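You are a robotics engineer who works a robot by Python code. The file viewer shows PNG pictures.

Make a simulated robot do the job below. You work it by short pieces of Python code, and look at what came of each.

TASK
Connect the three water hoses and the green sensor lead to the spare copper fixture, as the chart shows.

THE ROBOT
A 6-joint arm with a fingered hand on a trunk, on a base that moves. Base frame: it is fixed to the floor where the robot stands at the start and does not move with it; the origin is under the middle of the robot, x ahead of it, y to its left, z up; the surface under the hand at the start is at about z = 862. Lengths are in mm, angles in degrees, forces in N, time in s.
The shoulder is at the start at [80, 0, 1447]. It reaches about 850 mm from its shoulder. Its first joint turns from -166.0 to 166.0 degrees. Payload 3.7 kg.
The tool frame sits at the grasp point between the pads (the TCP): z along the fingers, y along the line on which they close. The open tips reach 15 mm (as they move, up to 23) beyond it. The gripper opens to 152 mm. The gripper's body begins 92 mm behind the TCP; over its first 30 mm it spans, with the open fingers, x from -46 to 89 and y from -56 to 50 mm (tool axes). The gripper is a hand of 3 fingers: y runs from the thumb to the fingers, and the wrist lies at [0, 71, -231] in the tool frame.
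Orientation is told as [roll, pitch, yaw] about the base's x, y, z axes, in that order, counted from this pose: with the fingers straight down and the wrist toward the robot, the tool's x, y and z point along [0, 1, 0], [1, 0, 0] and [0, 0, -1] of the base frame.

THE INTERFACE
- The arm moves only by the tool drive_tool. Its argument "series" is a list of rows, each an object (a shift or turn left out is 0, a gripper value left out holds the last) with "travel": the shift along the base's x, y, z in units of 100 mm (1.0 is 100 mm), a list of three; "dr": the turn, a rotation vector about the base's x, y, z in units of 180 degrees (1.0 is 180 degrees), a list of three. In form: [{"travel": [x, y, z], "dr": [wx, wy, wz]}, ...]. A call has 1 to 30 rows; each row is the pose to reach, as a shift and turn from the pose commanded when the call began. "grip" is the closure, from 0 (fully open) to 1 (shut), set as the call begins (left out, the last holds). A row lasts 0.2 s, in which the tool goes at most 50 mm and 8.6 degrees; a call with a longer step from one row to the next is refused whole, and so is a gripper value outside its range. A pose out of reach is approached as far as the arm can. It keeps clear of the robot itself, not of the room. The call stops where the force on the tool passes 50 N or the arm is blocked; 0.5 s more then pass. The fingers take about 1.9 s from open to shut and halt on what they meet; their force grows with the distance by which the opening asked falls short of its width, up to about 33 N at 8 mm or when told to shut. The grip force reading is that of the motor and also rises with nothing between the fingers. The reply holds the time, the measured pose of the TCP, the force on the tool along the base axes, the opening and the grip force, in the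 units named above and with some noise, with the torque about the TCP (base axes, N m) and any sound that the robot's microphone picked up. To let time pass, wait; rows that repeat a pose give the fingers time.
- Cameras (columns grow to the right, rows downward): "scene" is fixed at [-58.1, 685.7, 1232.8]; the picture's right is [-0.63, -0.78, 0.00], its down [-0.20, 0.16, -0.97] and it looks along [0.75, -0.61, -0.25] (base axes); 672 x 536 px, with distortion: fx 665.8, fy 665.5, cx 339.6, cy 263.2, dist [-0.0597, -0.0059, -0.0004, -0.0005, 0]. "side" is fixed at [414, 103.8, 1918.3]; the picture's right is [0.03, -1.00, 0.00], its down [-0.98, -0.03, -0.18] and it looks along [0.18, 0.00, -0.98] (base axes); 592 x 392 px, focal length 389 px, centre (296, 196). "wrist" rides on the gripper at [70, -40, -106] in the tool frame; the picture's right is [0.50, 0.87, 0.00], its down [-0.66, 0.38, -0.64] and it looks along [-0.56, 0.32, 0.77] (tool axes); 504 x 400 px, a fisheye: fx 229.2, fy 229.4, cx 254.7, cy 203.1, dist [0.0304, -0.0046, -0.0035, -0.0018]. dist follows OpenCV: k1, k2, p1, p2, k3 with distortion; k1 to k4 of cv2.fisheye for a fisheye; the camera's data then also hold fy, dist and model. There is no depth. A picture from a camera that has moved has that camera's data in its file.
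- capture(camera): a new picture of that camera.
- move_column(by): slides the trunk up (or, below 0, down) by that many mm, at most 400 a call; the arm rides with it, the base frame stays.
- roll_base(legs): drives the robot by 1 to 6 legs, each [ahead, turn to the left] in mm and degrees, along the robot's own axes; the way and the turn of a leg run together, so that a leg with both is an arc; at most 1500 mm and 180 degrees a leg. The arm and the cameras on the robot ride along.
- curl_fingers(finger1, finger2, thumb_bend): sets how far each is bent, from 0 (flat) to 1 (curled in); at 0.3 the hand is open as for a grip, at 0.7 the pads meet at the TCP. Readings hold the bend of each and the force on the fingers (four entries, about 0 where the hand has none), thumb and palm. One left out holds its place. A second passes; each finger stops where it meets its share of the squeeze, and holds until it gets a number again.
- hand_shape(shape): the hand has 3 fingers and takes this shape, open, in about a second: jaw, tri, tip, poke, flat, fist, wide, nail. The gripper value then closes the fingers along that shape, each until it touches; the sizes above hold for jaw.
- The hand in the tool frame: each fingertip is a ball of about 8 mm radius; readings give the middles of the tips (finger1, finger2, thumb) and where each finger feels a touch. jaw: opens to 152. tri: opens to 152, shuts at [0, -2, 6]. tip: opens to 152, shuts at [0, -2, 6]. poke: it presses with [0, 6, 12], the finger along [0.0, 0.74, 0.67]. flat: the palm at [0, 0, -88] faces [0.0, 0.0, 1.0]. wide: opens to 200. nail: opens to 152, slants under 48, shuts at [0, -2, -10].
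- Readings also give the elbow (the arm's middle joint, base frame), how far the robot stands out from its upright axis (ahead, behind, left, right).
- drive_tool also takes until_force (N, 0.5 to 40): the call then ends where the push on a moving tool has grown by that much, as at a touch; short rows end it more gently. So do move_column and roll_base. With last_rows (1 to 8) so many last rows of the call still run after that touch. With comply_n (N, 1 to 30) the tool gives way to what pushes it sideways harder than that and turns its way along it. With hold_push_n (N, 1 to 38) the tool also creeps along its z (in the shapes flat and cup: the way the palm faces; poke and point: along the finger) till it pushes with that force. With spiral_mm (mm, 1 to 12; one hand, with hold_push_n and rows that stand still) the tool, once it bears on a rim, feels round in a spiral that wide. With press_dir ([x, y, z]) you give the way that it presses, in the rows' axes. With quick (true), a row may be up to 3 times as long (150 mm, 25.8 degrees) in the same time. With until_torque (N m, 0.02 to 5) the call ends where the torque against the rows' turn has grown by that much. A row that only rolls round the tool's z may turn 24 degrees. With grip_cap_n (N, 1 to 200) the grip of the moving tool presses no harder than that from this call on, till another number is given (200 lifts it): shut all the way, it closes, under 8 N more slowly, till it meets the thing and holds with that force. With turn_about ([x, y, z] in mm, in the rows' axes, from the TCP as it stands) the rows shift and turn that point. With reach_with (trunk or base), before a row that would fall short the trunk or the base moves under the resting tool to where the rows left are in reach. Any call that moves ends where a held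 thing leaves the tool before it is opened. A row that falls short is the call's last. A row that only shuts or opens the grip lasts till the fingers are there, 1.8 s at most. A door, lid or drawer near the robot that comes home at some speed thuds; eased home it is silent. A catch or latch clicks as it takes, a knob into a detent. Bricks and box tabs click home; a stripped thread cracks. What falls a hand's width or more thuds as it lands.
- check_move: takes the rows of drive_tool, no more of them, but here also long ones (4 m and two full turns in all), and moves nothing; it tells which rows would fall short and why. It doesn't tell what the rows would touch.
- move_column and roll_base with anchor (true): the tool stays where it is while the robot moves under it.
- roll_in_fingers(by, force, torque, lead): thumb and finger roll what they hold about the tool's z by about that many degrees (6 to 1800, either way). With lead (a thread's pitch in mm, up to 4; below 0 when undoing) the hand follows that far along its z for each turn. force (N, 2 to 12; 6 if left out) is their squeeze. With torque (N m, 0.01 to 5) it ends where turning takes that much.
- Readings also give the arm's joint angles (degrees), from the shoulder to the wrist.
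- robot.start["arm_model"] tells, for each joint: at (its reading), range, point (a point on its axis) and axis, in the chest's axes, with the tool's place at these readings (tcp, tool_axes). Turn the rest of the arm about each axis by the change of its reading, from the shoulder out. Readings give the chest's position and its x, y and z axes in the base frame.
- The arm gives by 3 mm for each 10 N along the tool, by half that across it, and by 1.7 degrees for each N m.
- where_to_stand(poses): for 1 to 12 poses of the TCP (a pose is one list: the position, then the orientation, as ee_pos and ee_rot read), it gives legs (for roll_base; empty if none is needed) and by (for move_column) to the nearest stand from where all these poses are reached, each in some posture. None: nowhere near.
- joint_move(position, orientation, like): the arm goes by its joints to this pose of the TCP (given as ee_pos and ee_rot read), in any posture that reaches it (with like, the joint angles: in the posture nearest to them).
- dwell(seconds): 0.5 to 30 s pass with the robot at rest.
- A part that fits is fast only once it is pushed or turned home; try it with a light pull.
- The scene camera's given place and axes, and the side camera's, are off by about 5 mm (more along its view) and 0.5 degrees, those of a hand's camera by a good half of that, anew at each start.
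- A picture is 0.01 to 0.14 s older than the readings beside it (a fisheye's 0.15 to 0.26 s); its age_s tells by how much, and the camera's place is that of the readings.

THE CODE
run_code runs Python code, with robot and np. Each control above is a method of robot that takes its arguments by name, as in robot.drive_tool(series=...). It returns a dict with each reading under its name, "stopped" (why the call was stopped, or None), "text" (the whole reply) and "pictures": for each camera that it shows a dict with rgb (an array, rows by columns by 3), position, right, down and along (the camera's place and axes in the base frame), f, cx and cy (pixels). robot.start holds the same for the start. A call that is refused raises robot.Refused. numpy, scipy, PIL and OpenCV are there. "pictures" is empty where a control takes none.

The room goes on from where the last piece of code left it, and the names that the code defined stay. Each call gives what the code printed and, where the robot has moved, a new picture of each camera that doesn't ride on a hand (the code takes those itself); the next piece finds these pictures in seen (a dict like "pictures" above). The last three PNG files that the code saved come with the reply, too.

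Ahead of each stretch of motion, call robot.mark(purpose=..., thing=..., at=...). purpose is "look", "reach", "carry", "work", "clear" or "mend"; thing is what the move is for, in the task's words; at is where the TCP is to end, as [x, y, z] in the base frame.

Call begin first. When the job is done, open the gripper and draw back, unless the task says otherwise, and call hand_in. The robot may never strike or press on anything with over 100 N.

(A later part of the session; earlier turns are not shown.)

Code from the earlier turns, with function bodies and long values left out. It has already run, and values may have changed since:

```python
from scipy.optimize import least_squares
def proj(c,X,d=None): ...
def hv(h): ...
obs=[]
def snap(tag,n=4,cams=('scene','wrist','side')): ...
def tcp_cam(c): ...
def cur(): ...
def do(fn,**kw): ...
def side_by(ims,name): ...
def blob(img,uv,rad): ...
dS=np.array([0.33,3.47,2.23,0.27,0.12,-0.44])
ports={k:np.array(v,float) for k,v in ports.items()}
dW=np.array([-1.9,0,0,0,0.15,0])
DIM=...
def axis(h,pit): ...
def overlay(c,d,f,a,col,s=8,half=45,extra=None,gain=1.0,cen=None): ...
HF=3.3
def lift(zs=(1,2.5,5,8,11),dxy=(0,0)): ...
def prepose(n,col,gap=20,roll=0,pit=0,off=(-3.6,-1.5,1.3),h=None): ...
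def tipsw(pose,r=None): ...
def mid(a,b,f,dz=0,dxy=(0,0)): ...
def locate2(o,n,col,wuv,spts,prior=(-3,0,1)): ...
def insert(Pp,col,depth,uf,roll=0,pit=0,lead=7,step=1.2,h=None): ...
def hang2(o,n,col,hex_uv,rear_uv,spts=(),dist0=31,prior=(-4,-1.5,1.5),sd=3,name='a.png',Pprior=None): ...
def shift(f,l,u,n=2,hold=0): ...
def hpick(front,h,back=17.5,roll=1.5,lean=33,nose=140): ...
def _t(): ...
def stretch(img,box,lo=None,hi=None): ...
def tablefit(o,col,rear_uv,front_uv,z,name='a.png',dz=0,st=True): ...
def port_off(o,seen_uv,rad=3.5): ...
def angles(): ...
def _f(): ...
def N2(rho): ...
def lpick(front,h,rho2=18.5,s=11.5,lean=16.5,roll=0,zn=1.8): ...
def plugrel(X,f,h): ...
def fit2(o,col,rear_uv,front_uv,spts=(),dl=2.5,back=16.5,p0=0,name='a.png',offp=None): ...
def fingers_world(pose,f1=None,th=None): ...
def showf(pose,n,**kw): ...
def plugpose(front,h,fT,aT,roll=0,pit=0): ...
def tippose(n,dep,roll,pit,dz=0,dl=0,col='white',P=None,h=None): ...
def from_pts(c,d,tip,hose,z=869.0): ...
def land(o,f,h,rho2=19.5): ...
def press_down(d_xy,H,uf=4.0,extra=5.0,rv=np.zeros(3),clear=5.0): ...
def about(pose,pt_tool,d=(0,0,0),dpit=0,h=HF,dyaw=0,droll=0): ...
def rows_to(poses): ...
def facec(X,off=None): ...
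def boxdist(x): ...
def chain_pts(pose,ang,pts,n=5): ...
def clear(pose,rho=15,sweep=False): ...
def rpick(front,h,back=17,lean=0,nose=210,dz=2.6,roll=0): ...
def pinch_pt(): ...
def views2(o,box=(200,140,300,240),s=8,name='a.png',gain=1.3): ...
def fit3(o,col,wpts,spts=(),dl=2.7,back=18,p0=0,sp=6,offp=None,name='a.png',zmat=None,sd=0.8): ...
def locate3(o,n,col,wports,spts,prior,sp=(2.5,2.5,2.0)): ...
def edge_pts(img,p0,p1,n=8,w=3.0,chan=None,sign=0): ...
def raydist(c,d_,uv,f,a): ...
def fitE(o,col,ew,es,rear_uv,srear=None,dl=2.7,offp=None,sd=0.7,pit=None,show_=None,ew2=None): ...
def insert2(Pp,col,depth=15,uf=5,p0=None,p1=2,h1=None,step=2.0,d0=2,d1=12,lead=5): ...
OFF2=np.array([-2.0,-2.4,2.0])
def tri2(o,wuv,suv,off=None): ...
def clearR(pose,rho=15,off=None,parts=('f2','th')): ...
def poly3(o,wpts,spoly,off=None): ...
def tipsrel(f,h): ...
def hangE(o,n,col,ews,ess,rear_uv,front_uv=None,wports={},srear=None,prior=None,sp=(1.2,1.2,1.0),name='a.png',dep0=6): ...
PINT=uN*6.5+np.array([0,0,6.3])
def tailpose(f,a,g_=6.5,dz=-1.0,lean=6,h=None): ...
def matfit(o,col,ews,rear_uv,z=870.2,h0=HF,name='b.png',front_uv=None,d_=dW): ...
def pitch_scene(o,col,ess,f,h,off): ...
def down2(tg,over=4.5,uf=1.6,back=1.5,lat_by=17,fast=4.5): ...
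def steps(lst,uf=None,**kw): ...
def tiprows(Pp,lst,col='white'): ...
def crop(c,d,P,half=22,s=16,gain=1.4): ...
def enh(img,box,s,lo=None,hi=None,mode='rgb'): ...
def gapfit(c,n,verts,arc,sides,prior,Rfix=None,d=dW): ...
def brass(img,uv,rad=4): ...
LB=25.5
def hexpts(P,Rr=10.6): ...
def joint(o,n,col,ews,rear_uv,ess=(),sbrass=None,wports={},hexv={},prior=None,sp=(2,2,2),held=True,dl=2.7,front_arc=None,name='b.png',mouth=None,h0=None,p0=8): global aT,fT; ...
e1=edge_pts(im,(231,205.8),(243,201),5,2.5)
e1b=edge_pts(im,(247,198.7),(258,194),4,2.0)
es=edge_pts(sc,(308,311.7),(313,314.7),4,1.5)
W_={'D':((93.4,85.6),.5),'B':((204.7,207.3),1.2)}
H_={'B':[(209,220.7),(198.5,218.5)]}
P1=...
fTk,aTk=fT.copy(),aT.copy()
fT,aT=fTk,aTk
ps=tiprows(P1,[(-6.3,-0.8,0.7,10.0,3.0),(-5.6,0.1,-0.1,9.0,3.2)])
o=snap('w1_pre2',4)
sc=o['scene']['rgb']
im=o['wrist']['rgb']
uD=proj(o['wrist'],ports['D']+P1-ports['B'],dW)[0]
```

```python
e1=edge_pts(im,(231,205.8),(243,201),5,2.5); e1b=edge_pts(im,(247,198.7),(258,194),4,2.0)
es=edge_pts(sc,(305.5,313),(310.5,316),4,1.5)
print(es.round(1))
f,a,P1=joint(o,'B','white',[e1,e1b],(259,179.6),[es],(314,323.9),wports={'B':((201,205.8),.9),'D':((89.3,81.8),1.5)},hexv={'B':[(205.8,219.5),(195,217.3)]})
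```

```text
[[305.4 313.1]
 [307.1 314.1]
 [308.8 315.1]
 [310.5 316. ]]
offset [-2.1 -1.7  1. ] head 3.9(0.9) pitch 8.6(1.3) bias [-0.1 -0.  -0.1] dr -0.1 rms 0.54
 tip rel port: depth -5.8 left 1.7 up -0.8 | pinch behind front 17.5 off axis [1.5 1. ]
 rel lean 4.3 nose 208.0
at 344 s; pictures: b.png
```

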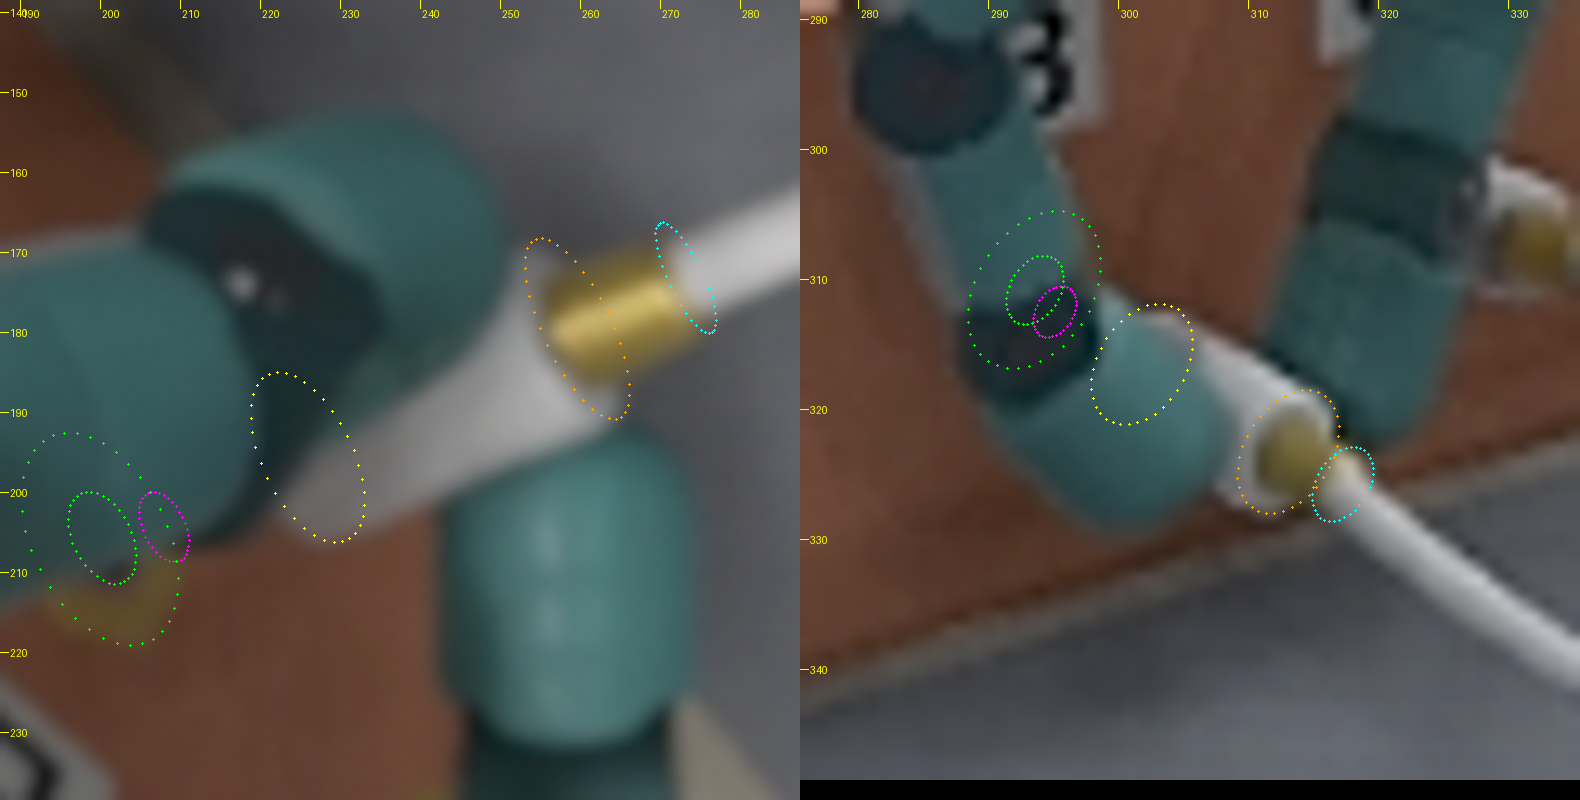

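```python
P1h=P1+hv(HF+90)*1.0-np.array([0,0,0.5])
robot.mark(purpose='work',thing="white hose's plug into port B",at=(cur()[0]+hv(HF)*14).round(0).tolist())
ps=tiprows(P1h,[(-4.0,0,-0.3,5.0,3.3),(-1.2,0,-0.6,1.6,3.3),(1.5,0,-0.9,0.3,3.3),(3.9,0,-1.0,0,3.3),(5.7,0,-0.9,-0.2,3.3),(7.2,0,-0.8,-0.2,3.3),(8.4,0,-0.7,-0.2,3.3)])
print(clearR(ps[-1],15,off=P1-ports['B']))
r=do('drive_tool',series=rows_to(ps),until_force=5)
print(r.get('touch'))
o=snap('w1_in',4); views2(o,(185,140,285,230),8)
sc=o['scene']['rgb']; im=o['wrist']['rgb']
side_by([enh(im,(198,184,238,220),18),enh(im,(198,184,238,220),18,lo=-5,hi=22,mode='y')],'b.png')
uD=proj(o['wrist'],ports['D']+P1-ports['B'],dW)[0]; print(uD,blob(im,tuple(uD),3.5),proj(o['wrist'],P1,dW),brass(sc,(309,317)))
```

```text
{'f2': 2.7, 'th': 5.4}
stopped: stopped in row 7: the force on the tool changed by as much as was asked; the commanded pose now lies on the row's line, as far along as the tool got | time=346.1 ee_pos=[695.1, 138.1, 905.8] ee_rot=[-3.6, 1.9, 120.8] contact_force=[-1.1, -0.9, 0.2] moment=[0.02, 0.0, 0.03] bend=[0.0, 0.66, 0.67] finger forces=[0.0, 5.2, 0.0, 0.0, 5.4, 0.0] fingertips=[[100.4, 58.1, -13.1], [-12.8, 7.3, 5.9], [-0.2, -14.8, 5.2]] joint angles=[11.4, 16.6, 0.0, 75.6, -41.2, -83.6, -95.1] robot x, y, heading=[216.9, 0.7, 34.7] chest position=[213.7, -0.6, 1476.8]
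  >> touch: [-, [-11.3, 1.9, 7.6], [-3.3, -10.1, 8.4]]
  >> joints allow a turn about the tool's z of: [80.0, -60.0]
  >> stopped in row 7: the force on the tool changed by as much as was asked; the commanded pose now lies on the row's line, as far along as the tool got
  tcp [694.1 136.5 908.1] [ -3.6   1.7 121.3]
[None, [-11.3, 1.9, 7.6], [-3.3, -10.1, 8.4]]
[97.8 72.7] [92.9 71.7] [[214.2 202.2]] [309.4 319.1]
at 346 s; pictures: scene, side, a.png, b.png
```

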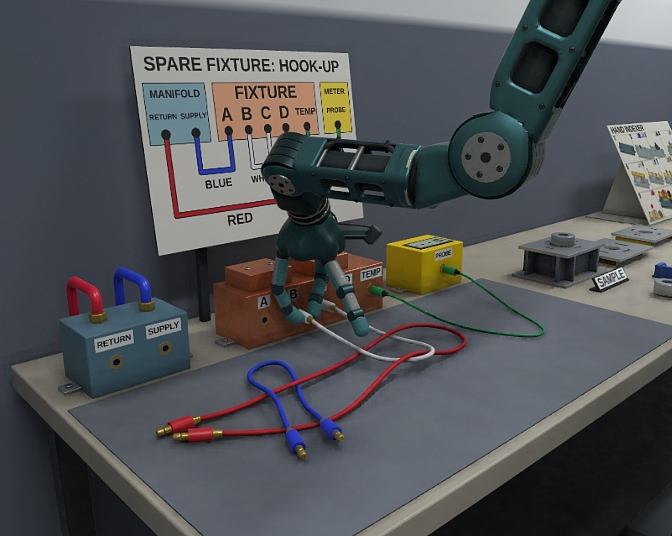

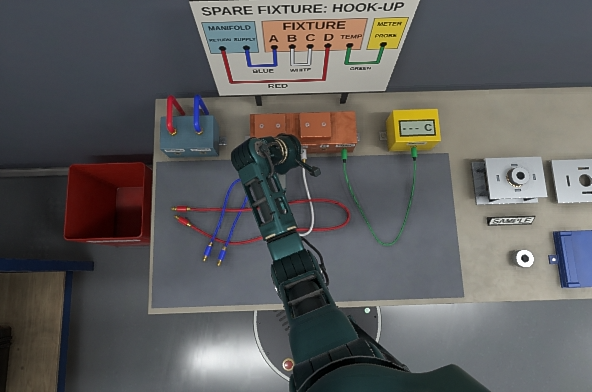

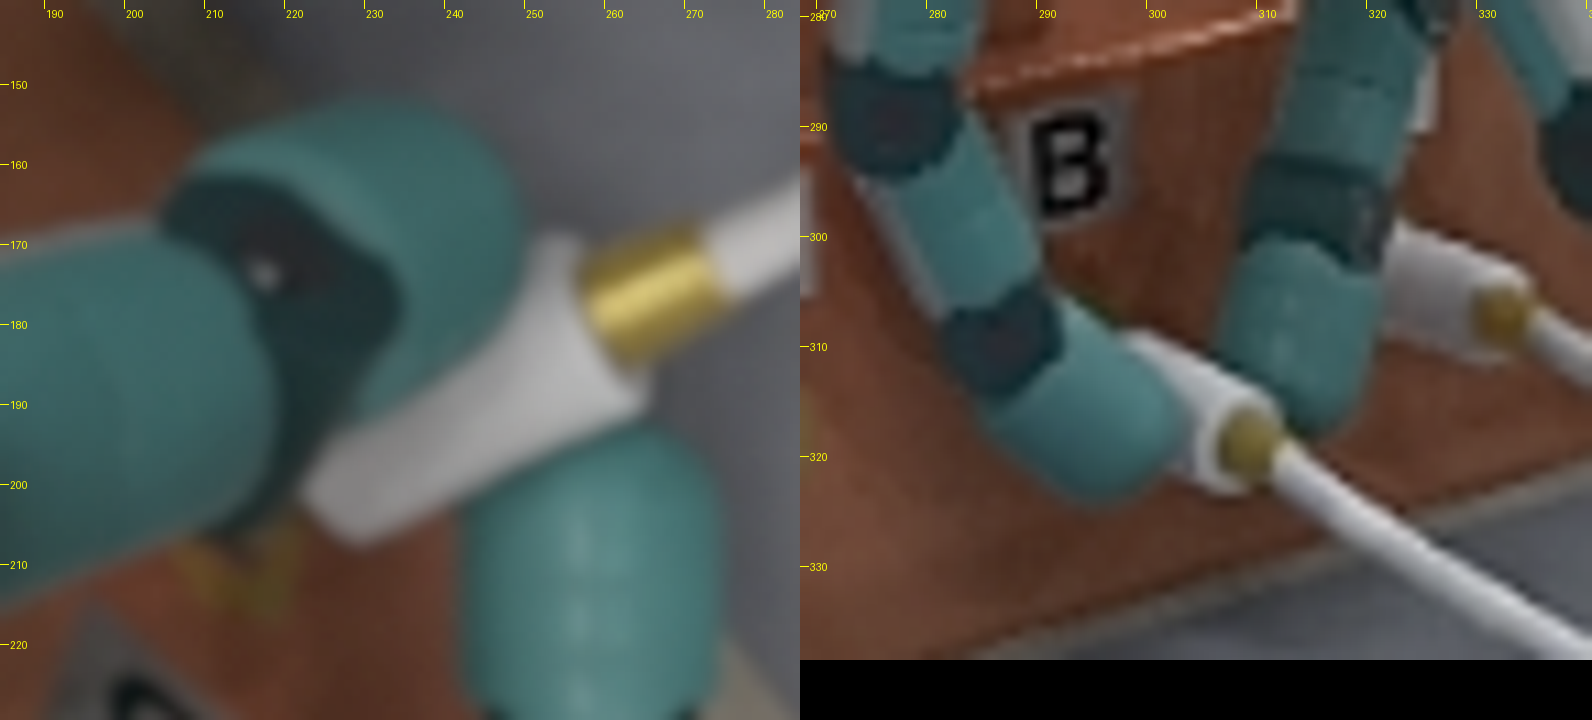

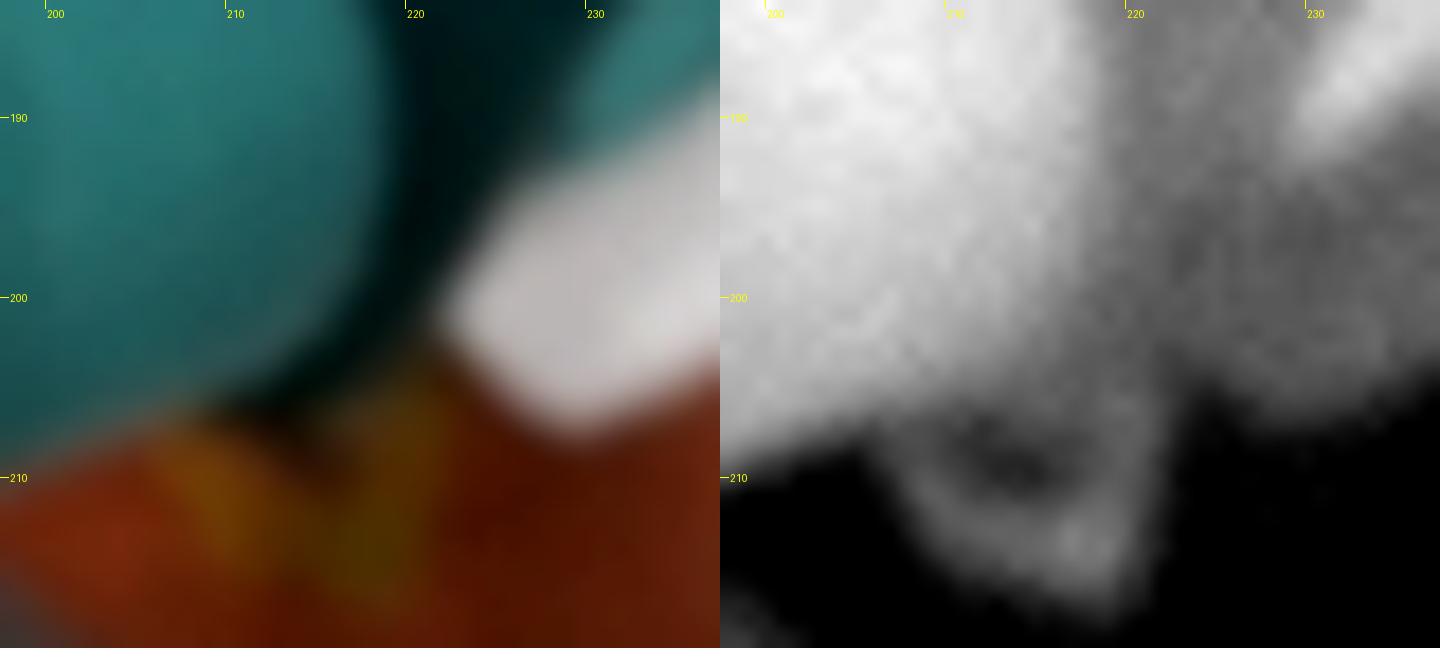

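```python
e1=edge_pts(im,(232,206.8),(243,201),5,2.5); e1b=edge_pts(im,(247,199),(260,192.7),4,2.0)
es=edge_pts(sc,(301,309.3),(306,312),4,1.5)
print(e1.round(1),e1b.round(1),es.round(1), blob(im,(93,72),3.5), blob(im,(97,73),3.5))
W_={'D':(tuple(blob(im,(96,73),3.5)),1.5)}; H_={'B':[(219.3,218.3),(209.5,214)]}
f,a,P2=joint(o,'B','white',[e1,e1b],(260.3,178.5),[es],(309.4,319.1),wports=W_,hexv=H_,p0=3,name=None)
f,a,P2=joint(o,'B','white',[e1,e1b],(260.3,178.5),[es],(309.4,319.1),wports=W_,hexv=H_,p0=3,mouth=0.6)
```

```text
[[231.9 206.5]
 [234.7 205.3]
 [237.5 203.8]
 [240.2 202.3]
 [243.  200.9]] [[246.9 198.7]
 [251.2 196.5]
 [255.5 194.5]
 [260.  192.7]] [[301.  309.2]
 [302.8 310. ]
 [304.4 310.9]
 [306.1 311.8]] [92.6 71.5] [92.7 71.6]
offset [-2.2 -3.   3.3] head 2.4(0.9) pitch 5.6(1.3) bias [0.1 0.  0.3] dr -0.2 rms 0.58
 tip rel port: depth 4.7 left 0.2 up 0.9 | pinch behind front 16.7 off axis [1.5 0.6]
 rel lean -1.6 nose 208.9
offset [-2.2 -2.9  3.4] head 2.4(0.8) pitch 5.4(1.0) bias [ 0.2 -0.   0.4] dr -0.1 rms 0.56
 tip rel port: depth 4.8 left 0.2 up 0.7 | pinch behind front 16.7 off axis [1.6 0.6]
 rel lean -1.4 nose 209.0
at 346 s; pictures: b.png
```

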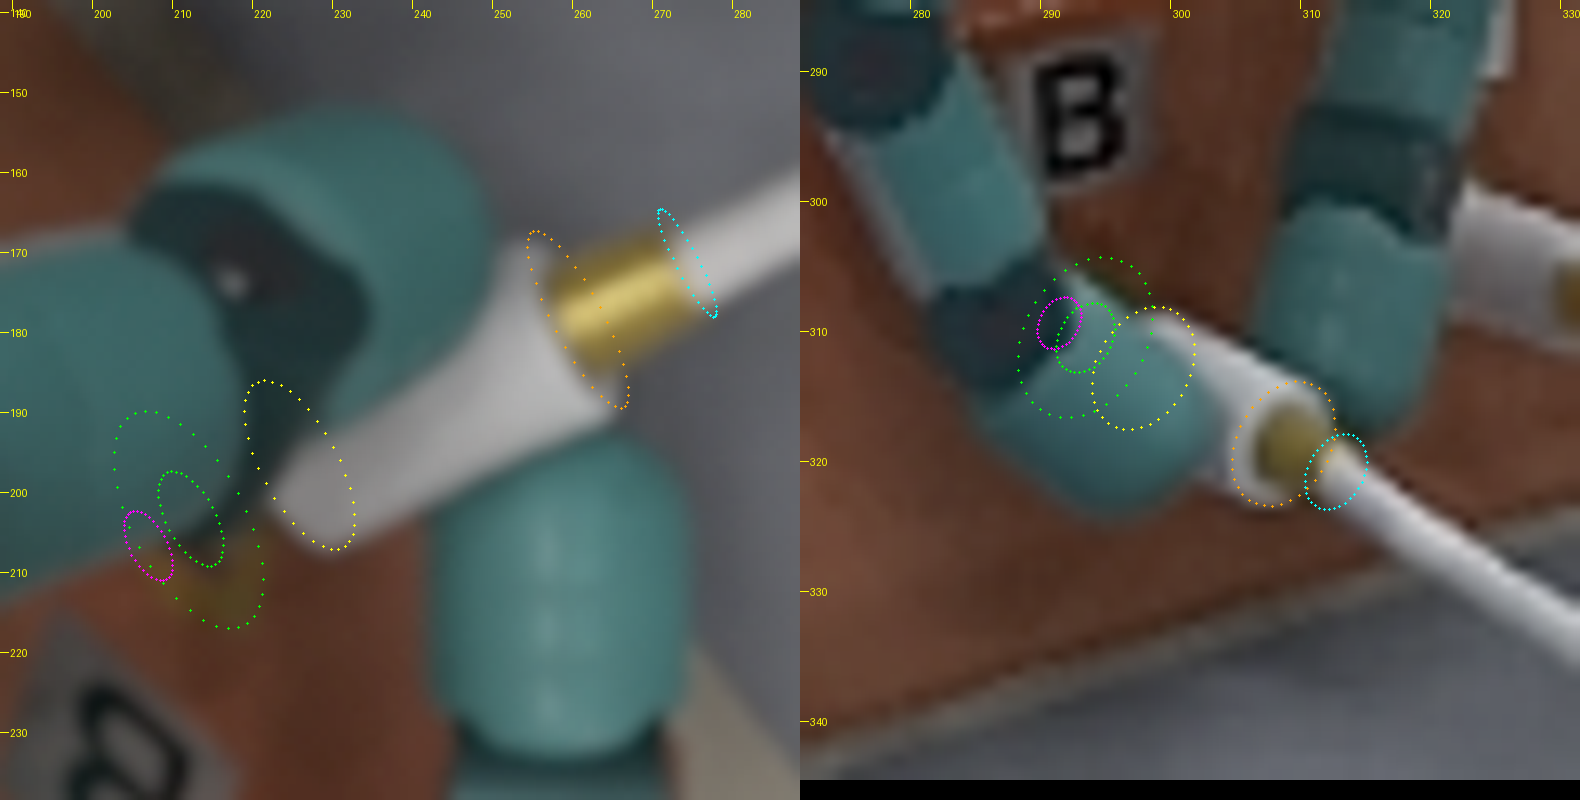

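```python
print(clearR(cur(),15,off=P2-ports['B']))
L=[(0.8,0,0.6),(1.8,-0.1,1.1),(2.9,-0.2,1.3),(3.9,-0.2,1.5)]
r=steps(L+[L[-1]]*2,uf=5)
print(r.get('touch'))
o=snap('w1_in2',4); views2(o,(185,140,285,230),8)
sc=o['scene']['rgb']; im=o['wrist']['rgb']
side_by([enh(im,(198,184,238,220),18),enh(im,(198,184,238,220),18,lo=-5,hi=22,mode='y')],'b.png')
uD=proj(o['wrist'],ports['D']+P2-ports['B'],dW)[0]; print(uD,blob(im,tuple(uD),3.5),proj(o['wrist'],P2,dW),brass(sc,(308,318)))
```

```text
{'f2': 4.7, 'th': 7.2}
stopped: None | time=347.8 ee_pos=[698.3, 139.5, 909.2] ee_rot=[-3.6, 1.9, 120.8] contact_force=[-0.4, -0.5, 1.0] mean force=[-1.42, -0.57, 0.17] moment=[0.02, 0.02, 0.0] bend=[0.0, 0.68, 0.66] finger forces=[0.1, 1.7, 0.0, 0.1, 2.1, 0.1] fingertips=[[100.4, 58.1, -13.1], [-12.3, 6.7, 4.9], [-0.1, -13.6, 4.7]] joint angles=[11.5, 17.2, 0.0, 75.3, -41.2, -83.7, -95.3] robot x, y, heading=[216.9, 0.7, 34.7] chest position=[213.7, 0.1, 1476.5]
  >> touch: [-, [-9.7, 1.8, 8.8], [-2.6, -8.9, 9.2]]
  >> joints allow a turn about the tool's z of: [90.0, -60.0]
  tcp [699.5 139.2 910.5] [ -3.8   1.7 121.3]
[None, [-9.7, 1.8, 8.8], [-2.6, -8.9, 9.2]]
[99.3 61.5] [99.1 65.2] [[217.3 195.4]] [309.5 319.8]
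at 348 s; pictures: scene, side, a.png, b.png
```

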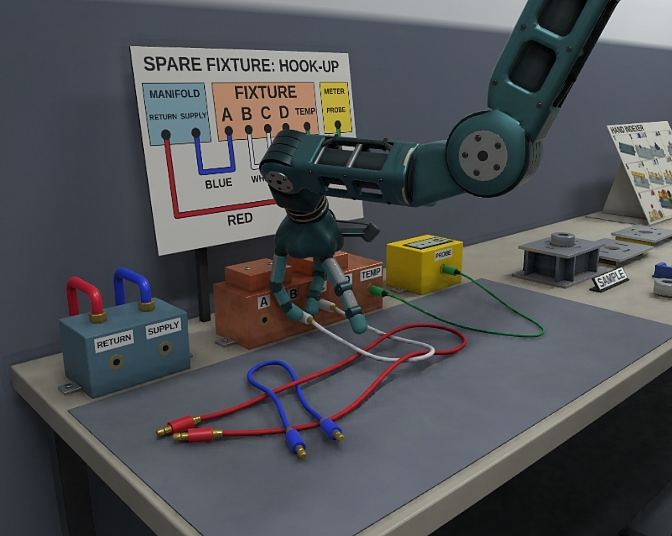

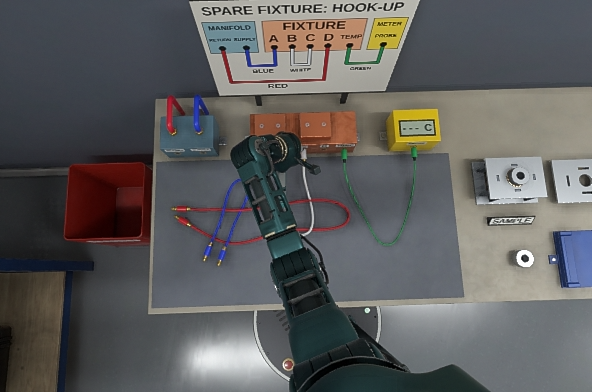

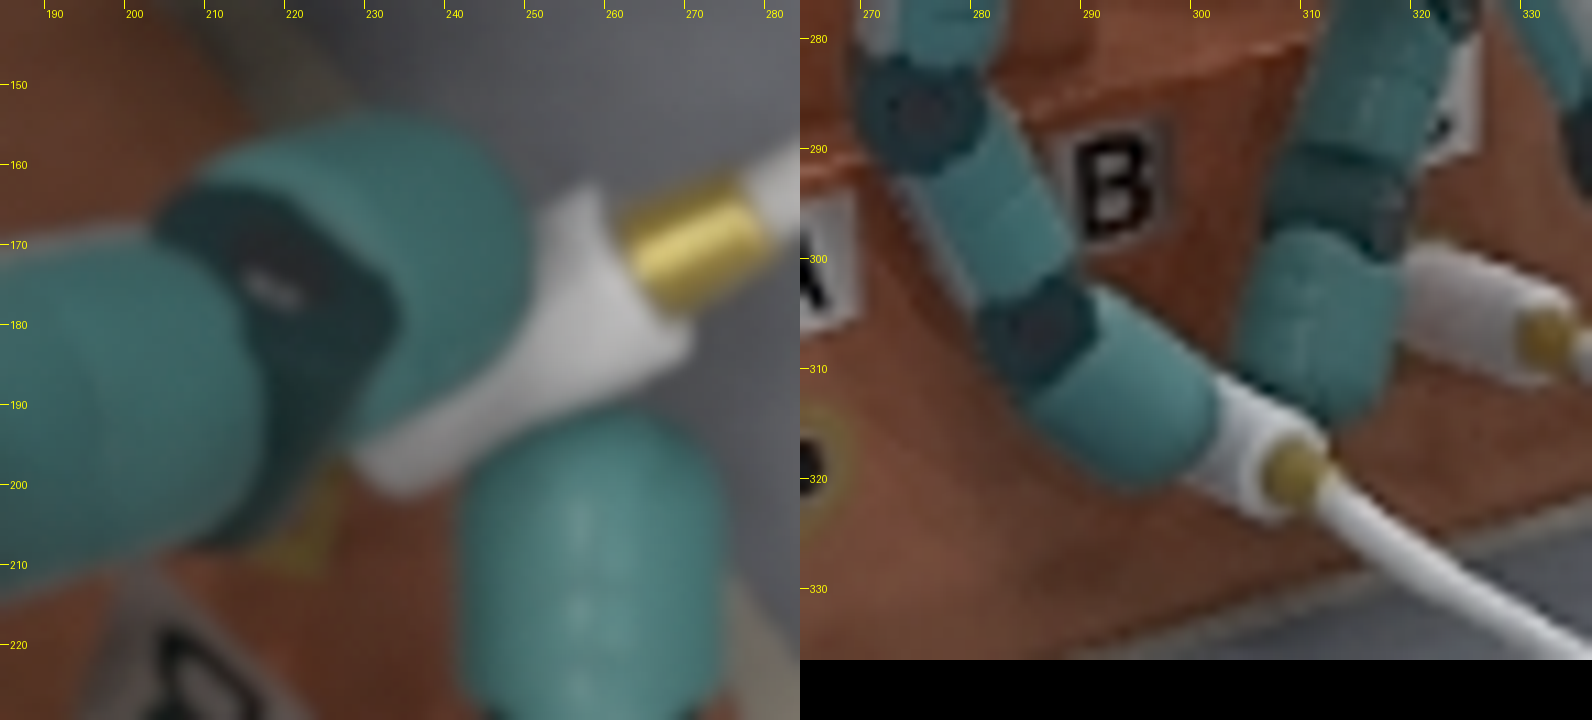

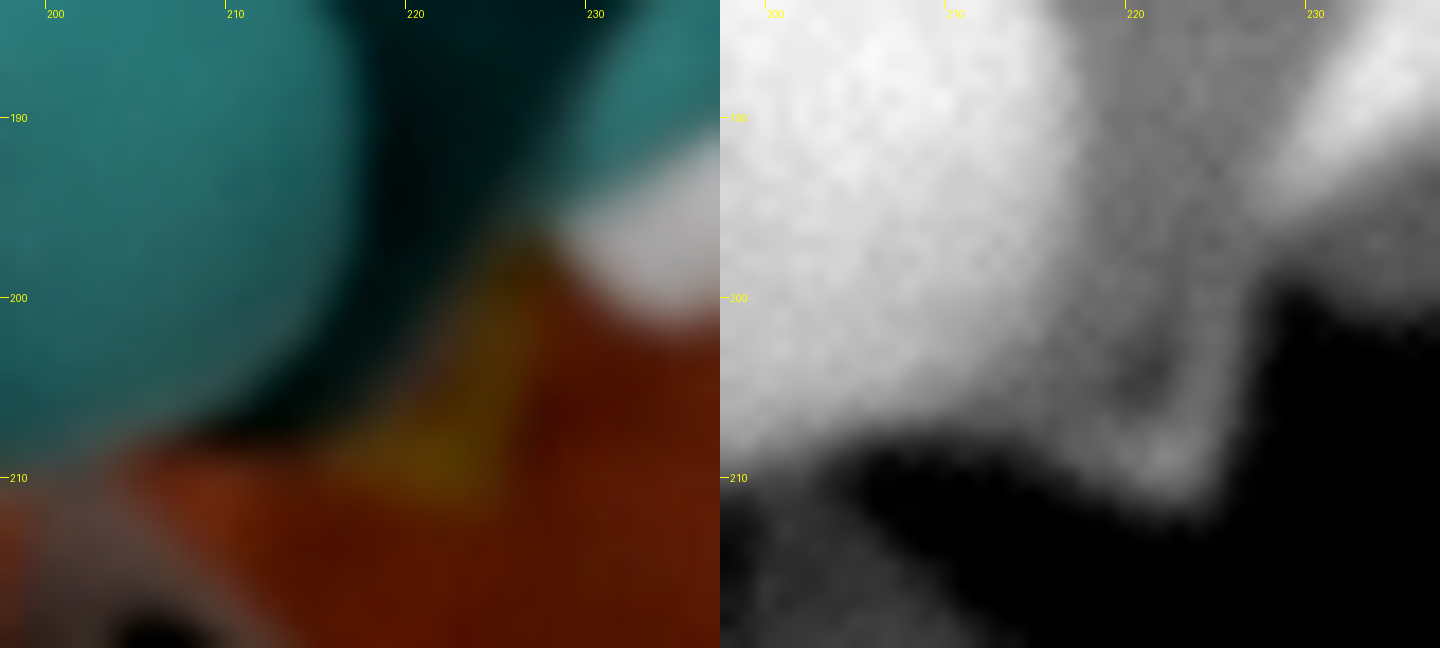

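```python
e1=edge_pts(im,(236,201.3),(243,197.5),4,2.0); e1b=edge_pts(im,(250,193.7),(267,185),5,2.0)
es=edge_pts(sc,(303,310.5),(308,313),4,1.5)
print(e1.round(1),e1b.round(1),es.round(1))
W_={'D':((99.1,65.2),1.5)}; H_={'B':[(224.3,212.7)]}
fH,aH,P3=joint(o,'B','white',[e1,e1b],(265.3,172.7),[es],(309.5,319.8),wports=W_,hexv=H_,p0=6,mouth=0.6,held=False)
d3=P3-ports['B']
print(clearR(cur(),14,off=d3),clearR(cur(),19,off=d3),clearR(about(cur(),pinch_pt(),dpit=2.5),19,off=d3))
tipsrel(fH,HF)
```

```text
[[235.9 201.2]
 [238.5 200.3]
 [240.7 198.8]
 [243.  197.5]] [[249.7 193.1]
 [254.1 191.2]
 [258.6 189.6]
 [263.  187.7]
 [267.3 185.5]] [[302.9 310.7]
 [304.6 311.4]
 [306.2 312.3]
 [307.9 313.2]]
offset [-1.  -1.4  3.9] head 2.2(0.8) pitch 5.9(1.1) bias [0. 0. 0.] dr -0.1 rms 0.71
 tip rel port: depth 5.0 left -0.1 up 0.5 | pinch behind front 12.9 off axis [2.8 3.4]
 rel lean -1.8 nose 209.1
{'f2': 1.5, 'th': 3.9} {'f2': -0.0, 'th': 2.6} {'f2': 1.8, 'th': 4.4}
f1 [582.9 136.5 915.3] [-137.3    7.1   13.7]
f2 [706.8 151.4 906.2] [-12.7  14.8   4.7]
th [707.  127.7 906.3] [-13.9  -8.8   4.7]
  touch [-12.4   9.3   0.8]
  touch [-13.6  -3.5   0.3]
at 348 s; pictures: b.png
```

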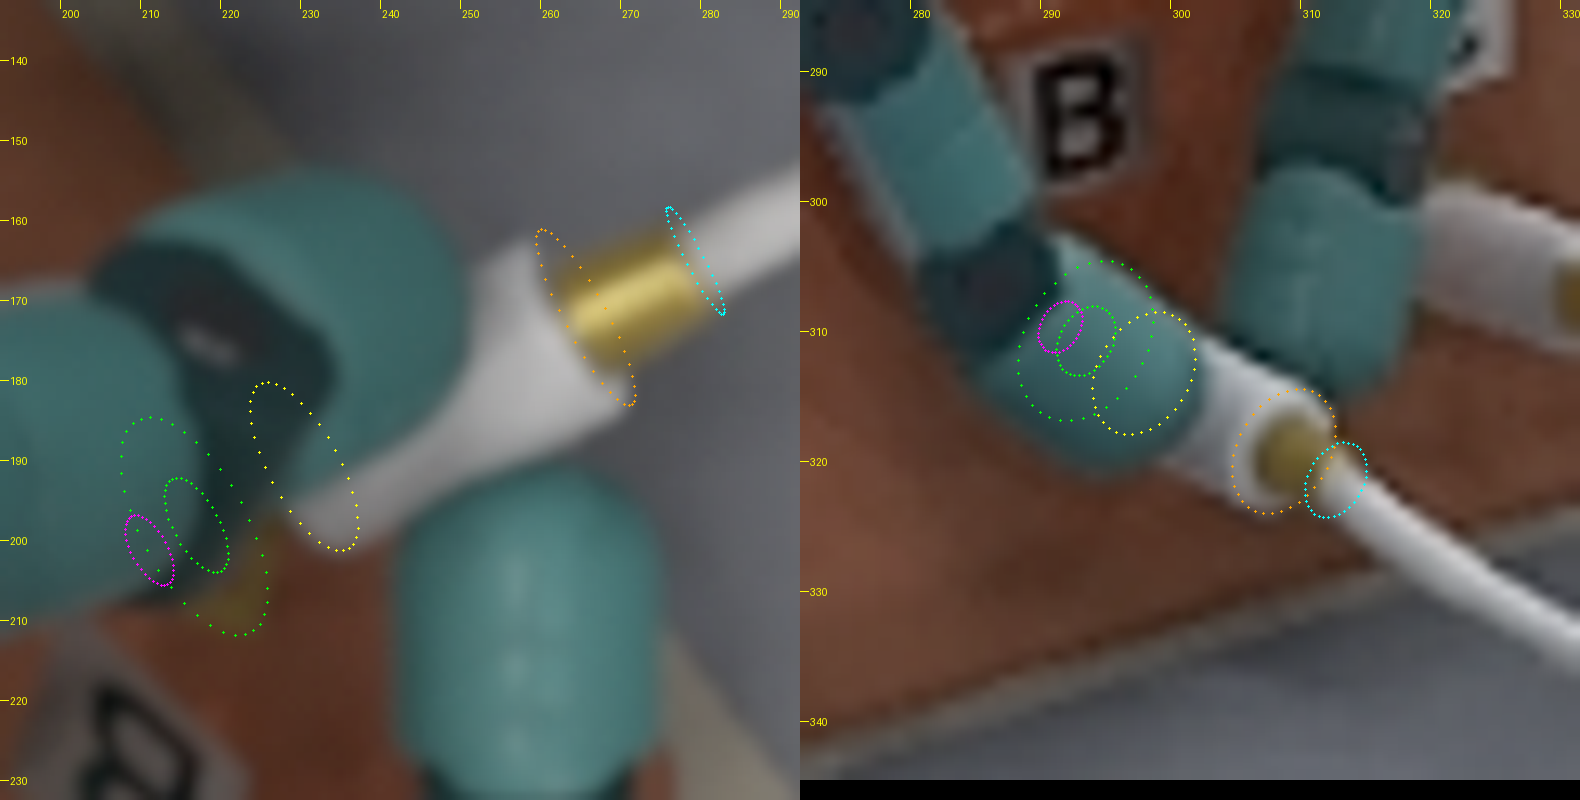

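```python
r=do('curl_fingers',finger2=0.645,thumb_bend=0.645)
o=snap('w1_hang',4); views2(o,(185,140,285,230),8)
sc=o['scene']['rgb']; im=o['wrist']['rgb']; print(brass(sc,(309,320)))
```

```text
stopped: None | time=348.8 ee_pos=[698.3, 139.7, 908.7] ee_rot=[-3.6, 1.9, 120.8] contact_force=[-0.3, -0.7, 0.0] mean force=[0.09, -0.03, 0.29] moment=[0.0, -0.04, -0.01] bend=[0.0, 0.65, 0.64] finger forces=[0.0, 0.1, 0.0, 0.0, 0.1, 0.0] fingertips=[[100.4, 58.1, -13.1], [-16.0, 8.6, 7.1], [0.0, -19.4, 6.1]] joint angles=[11.5, 17.2, 0.0, 75.3, -41.2, -83.7, -95.3] robot x, y, heading=[216.9, 0.7, 34.7] chest position=[214.4, -0.7, 1477.7]
  tcp [699.5 139.3 910. ] [ -3.7   1.7 121.3]
[310.  320.1]
at 349 s; pictures: scene, side, a.png
```

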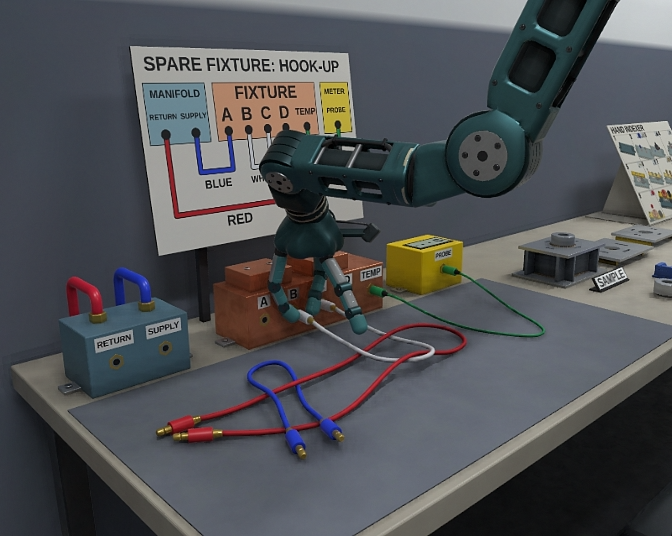

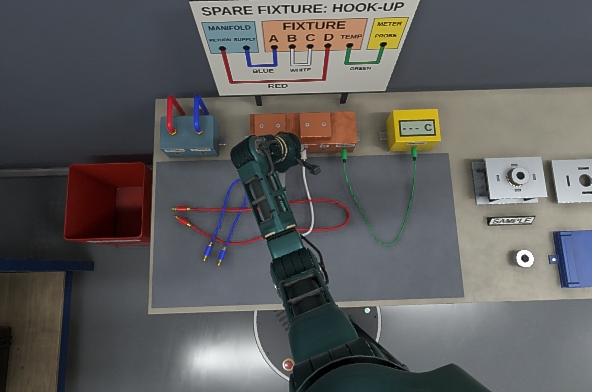

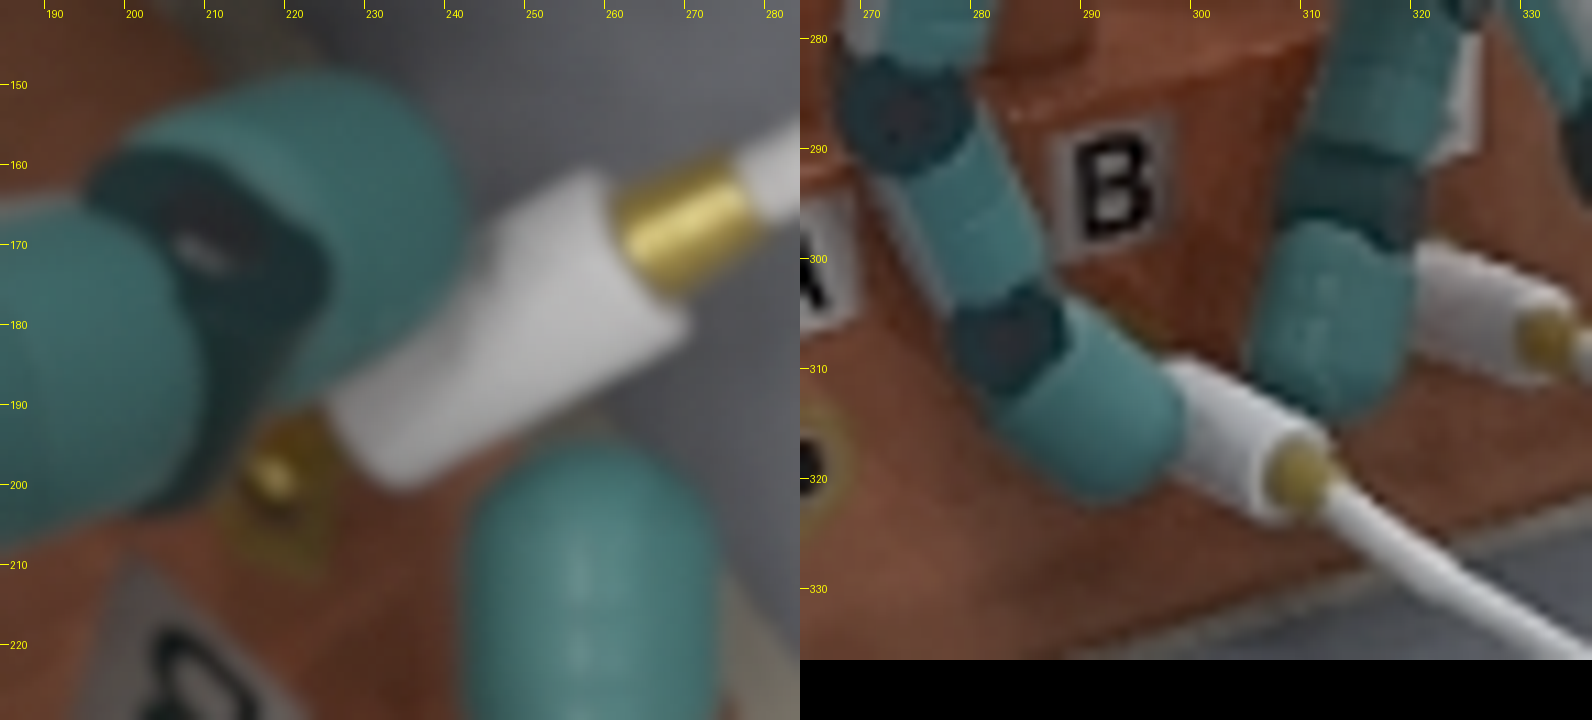

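```python
e1=edge_pts(im,(238,200),(267,183.3),8,2.5); e2=edge_pts(im,(246,166.7),(255,161.3),4,2.0)
es=edge_pts(sc,(302,310),(308,313),4,1.5); es2=edge_pts(sc,(300.5,320),(304.5,322.3),3,1.5)
fH,aH,P3=joint(o,'B','white',[e1,e2],(264.6,171),[es],(310,320.1),wports=W_,hexv=H_,p0=6,mouth=0.6,held=False)
# the same fit on the grip that worked at C, for reference
oR=[x for x in obs if x['tag']=='w2_tail'][0]; imR=oR['wrist']['rgb']; scR=oR['scene']['rgb']
fR,aR,PR=joint(oR,'C','white',[edge_pts(imR,(216,218.5),(240,208),7,2.5)],(241.3,193.3),[edge_pts(scR,(327,300.9),(334,304),4,1.5)],np.array([336.3,309.7]),wports={'D':((146,154.6),1.0),'C':((200.5,214.5),1.0)},p0=5,mouth=0.6,held=False,name=None)
Pc,Rc_=tcp_cam(oR['wrist']); pin=Pc+Rc_@PINT; e=pin-(fR-aR*32.5); print('C grip: pinch rel ferrule point',round(e@hv(HF),1),round(e@hv(HF+90),1),round(e[2],1))
```

```text
offset [-1.  -1.3  3.3] head 3.2(0.7) pitch 6.9(1.1) bias [ 0. -0.  0.] dr -0.1 rms 0.22
 tip rel port: depth 4.8 left -0.2 up 0.5 | pinch behind front 10.2 off axis [2.5 2. ]
 rel lean -2.8 nose 208.1
offset [-1.2 -0.7  2.1] head 4.2(0.8) pitch 5.4(1.1) bias [0.2 0.2 0.1] dr -0.1 rms 0.45
 tip rel port: depth 8.2 left -0.0 up 0.5 | pinch behind front 29.5 off axis [-0.6 -2. ]
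 rel lean 0.8 nose 208.8
C grip: pinch rel ferrule point -0.3 -0.2 0.3
at 349 s; pictures: b.png
```

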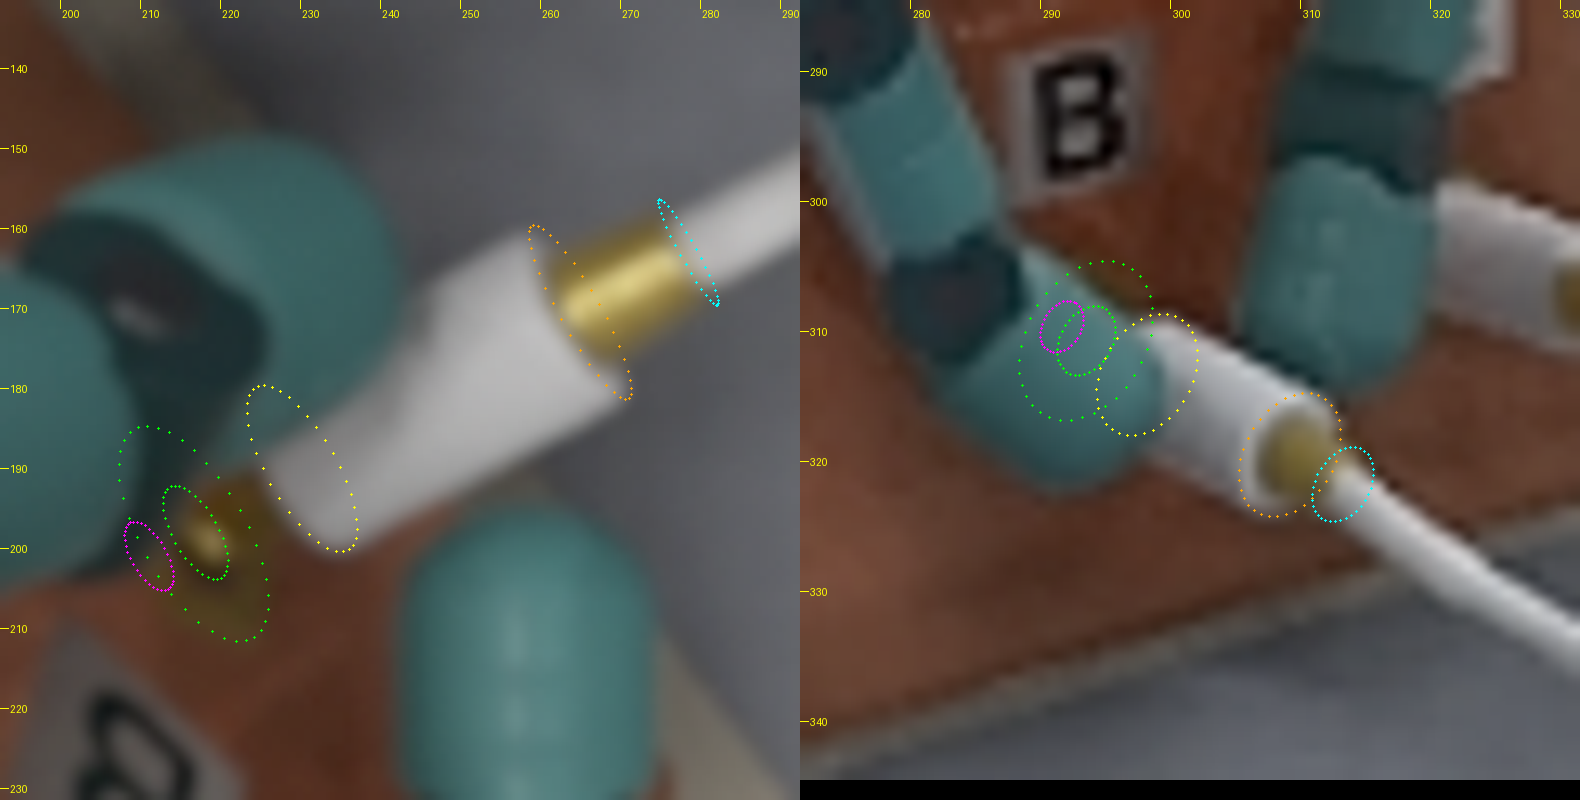

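```python
tg=tailpose(fH,aH,6.6,0.0,7,h=HF); tg=(tg[0]+hv(HF+90)*0.5,tg[1])
robot.mark(purpose='reach',thing='white hose plug in port B (its tail)',at=tg[0].round(0).tolist())
c0=cur(); print(tg[0]-c0[0])
def part(c0,tg,fr,fa):
    return (c0[0]+(tg[0]-c0[0])*np.array(fr),mid(c0,tg,fa)[1])
r=do('drive_tool',series=rows_to([part(c0,tg,(0.4,0.3,0.1),0.4),part(c0,tg,(0.85,0.8,0.5),0.85),tg,tg]))
o=snap('w1_tail',4); views2(o,(185,140,285,230),8)
sc=o['scene']['rgb']; im=o['wrist']['rgb']; print(brass(sc,(310,320)))
uD=proj(o['wrist'],ports['D']+P3-ports['B'],dW)[0]; print(uD,blob(im,tuple(uD),3.5),proj(o['wrist'],P3,dW),proj(o['wrist'],fH-aH*LB,dW))
```

```text
[-18.7  -4.1  -7.8]
stopped: None | time=350.1 ee_pos=[679.6, 135.2, 901.1] ee_rot=[-6.2, 4.1, 122.6] contact_force=[-0.7, -0.1, -0.6] moment=[-0.02, -0.03, -0.01] bend=[0.0, 0.64, 0.64] finger forces=[0.0, 0.1, 0.0, 0.0, 0.1, 0.0] fingertips=[[100.4, 58.1, -13.1], [-17.4, 10.0, 6.3], [0.0, -19.4, 6.1]] joint angles=[10.1, 11.4, 0.0, 81.1, -43.1, -81.4, -93.9] robot x, y, heading=[216.9, 0.7, 34.7] chest position=[214.0, -0.7, 1477.7]
  >> joints allow a turn about the tool's z of: [70.0, -60.0]
  tcp [678.9 133.9 902.7] [ -6.2   3.8 123. ]
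[310.9 319.9]
[83.7 90.1] [85.9 87.5] [[195.7 215.7]] [[239.3 194.5]]
at 350 s; pictures: scene, side, a.png
```

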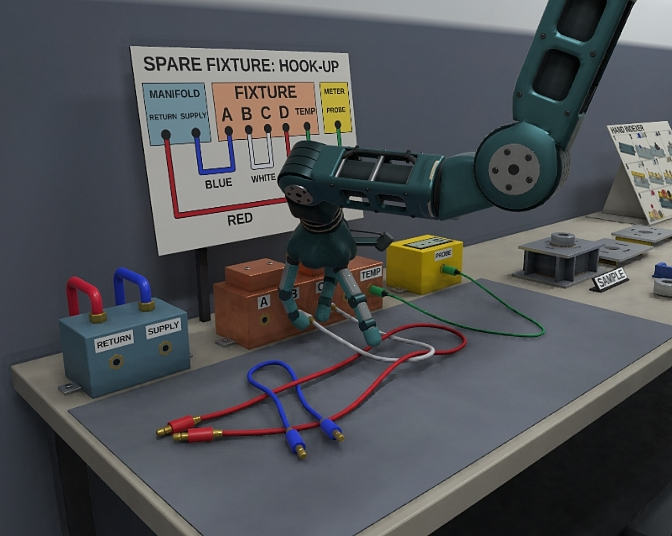

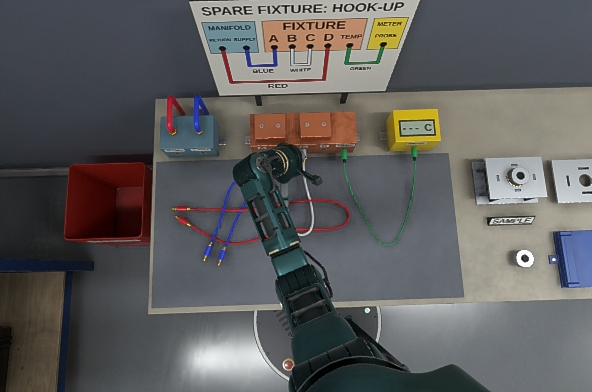

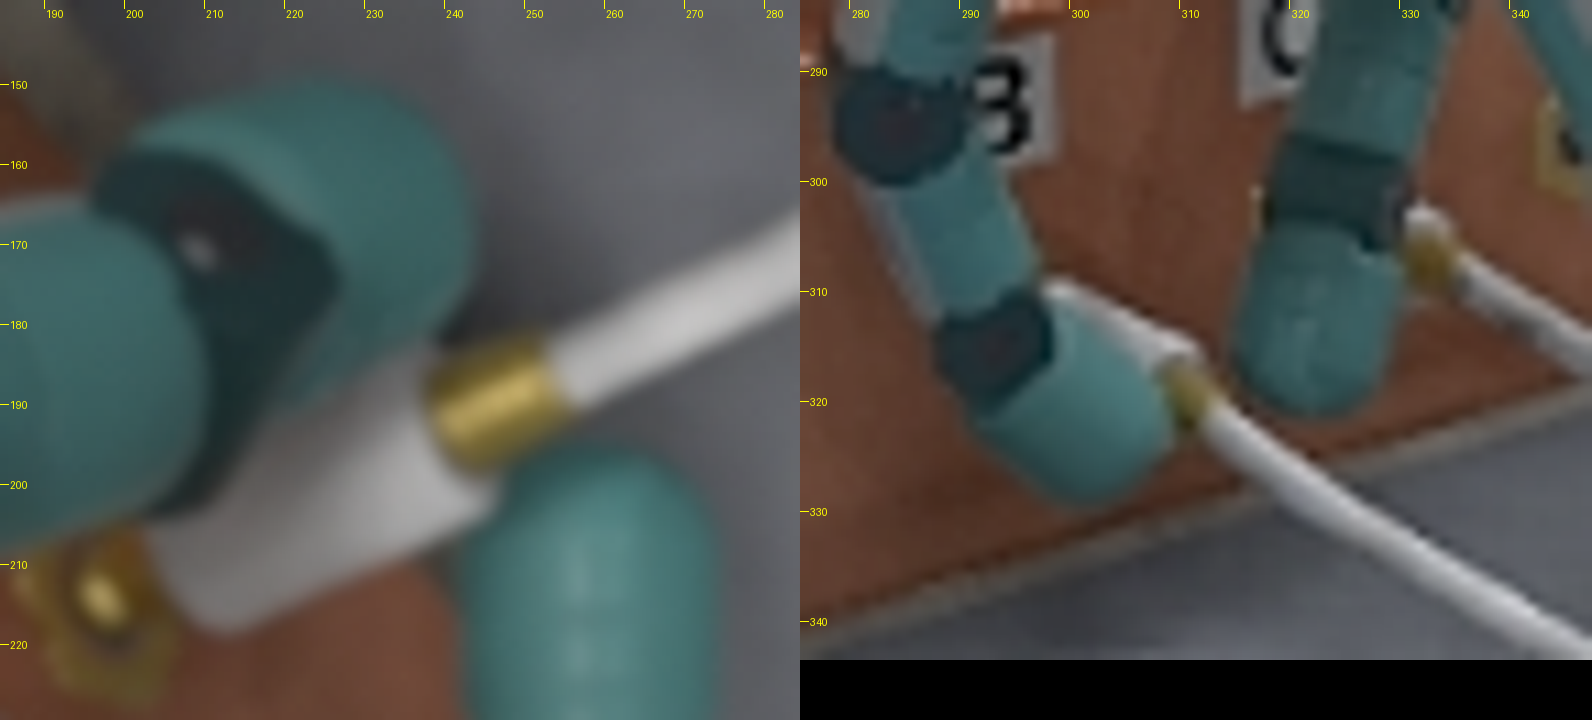

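```python
e1=edge_pts(im,(216,217.7),(238,207.3),7,2.5)
es=edge_pts(sc,(302,310),(308,313),4,1.5)
fH,aH,P3=joint(o,'B','white',[e1],(240.7,192.8),[es],(310,320.1),wports={'D':((85.9,87.5),1.5),'B':((196.7,214),1.0)},hexv={'B':[(202.5,229),(191.5,224.5)]},p0=6,mouth=0.6,held=False)
Pc,Rc_=tcp_cam(o['wrist']); pin=Pc+Rc_@PINT; e=pin-(fH-aH*32.5); print('pinch rel ferrule point',round(e@hv(HF),1),round(e@hv(HF+90),1),round(e[2],1))
tp=np.array(o['r']['fingertips']); print(proj(o['scene'],np.array([Pc+Rc_@t for t in tp[1:]])-(P3-ports['B']),dS))
Pc,Rc_=tcp_cam(oR['wrist']);tp=np.array(oR['r']['fingertips']); print(proj(oR['scene'],np.array([Pc+Rc_@t for t in tp[1:]])-(PR-ports['C']),dS))
```

```text
offset [-1.8 -1.9  2.5] head 3.6(0.8) pitch 7.1(1.1) bias [ 0.  -0.   0.1] dr 0.1 rms 0.46
 tip rel port: depth 4.5 left 0.2 up 0.8 | pinch behind front 29.8 off axis [-0.2 -1.2]
 rel lean 0.2 nose 209.6
pinch rel ferrule point -0.9 -0.4 1.3
[[302.  322.3]
 [320.  316.8]]
[[329.1 312.6]
 [345.7 307.7]]
at 350 s; pictures: b.png
```

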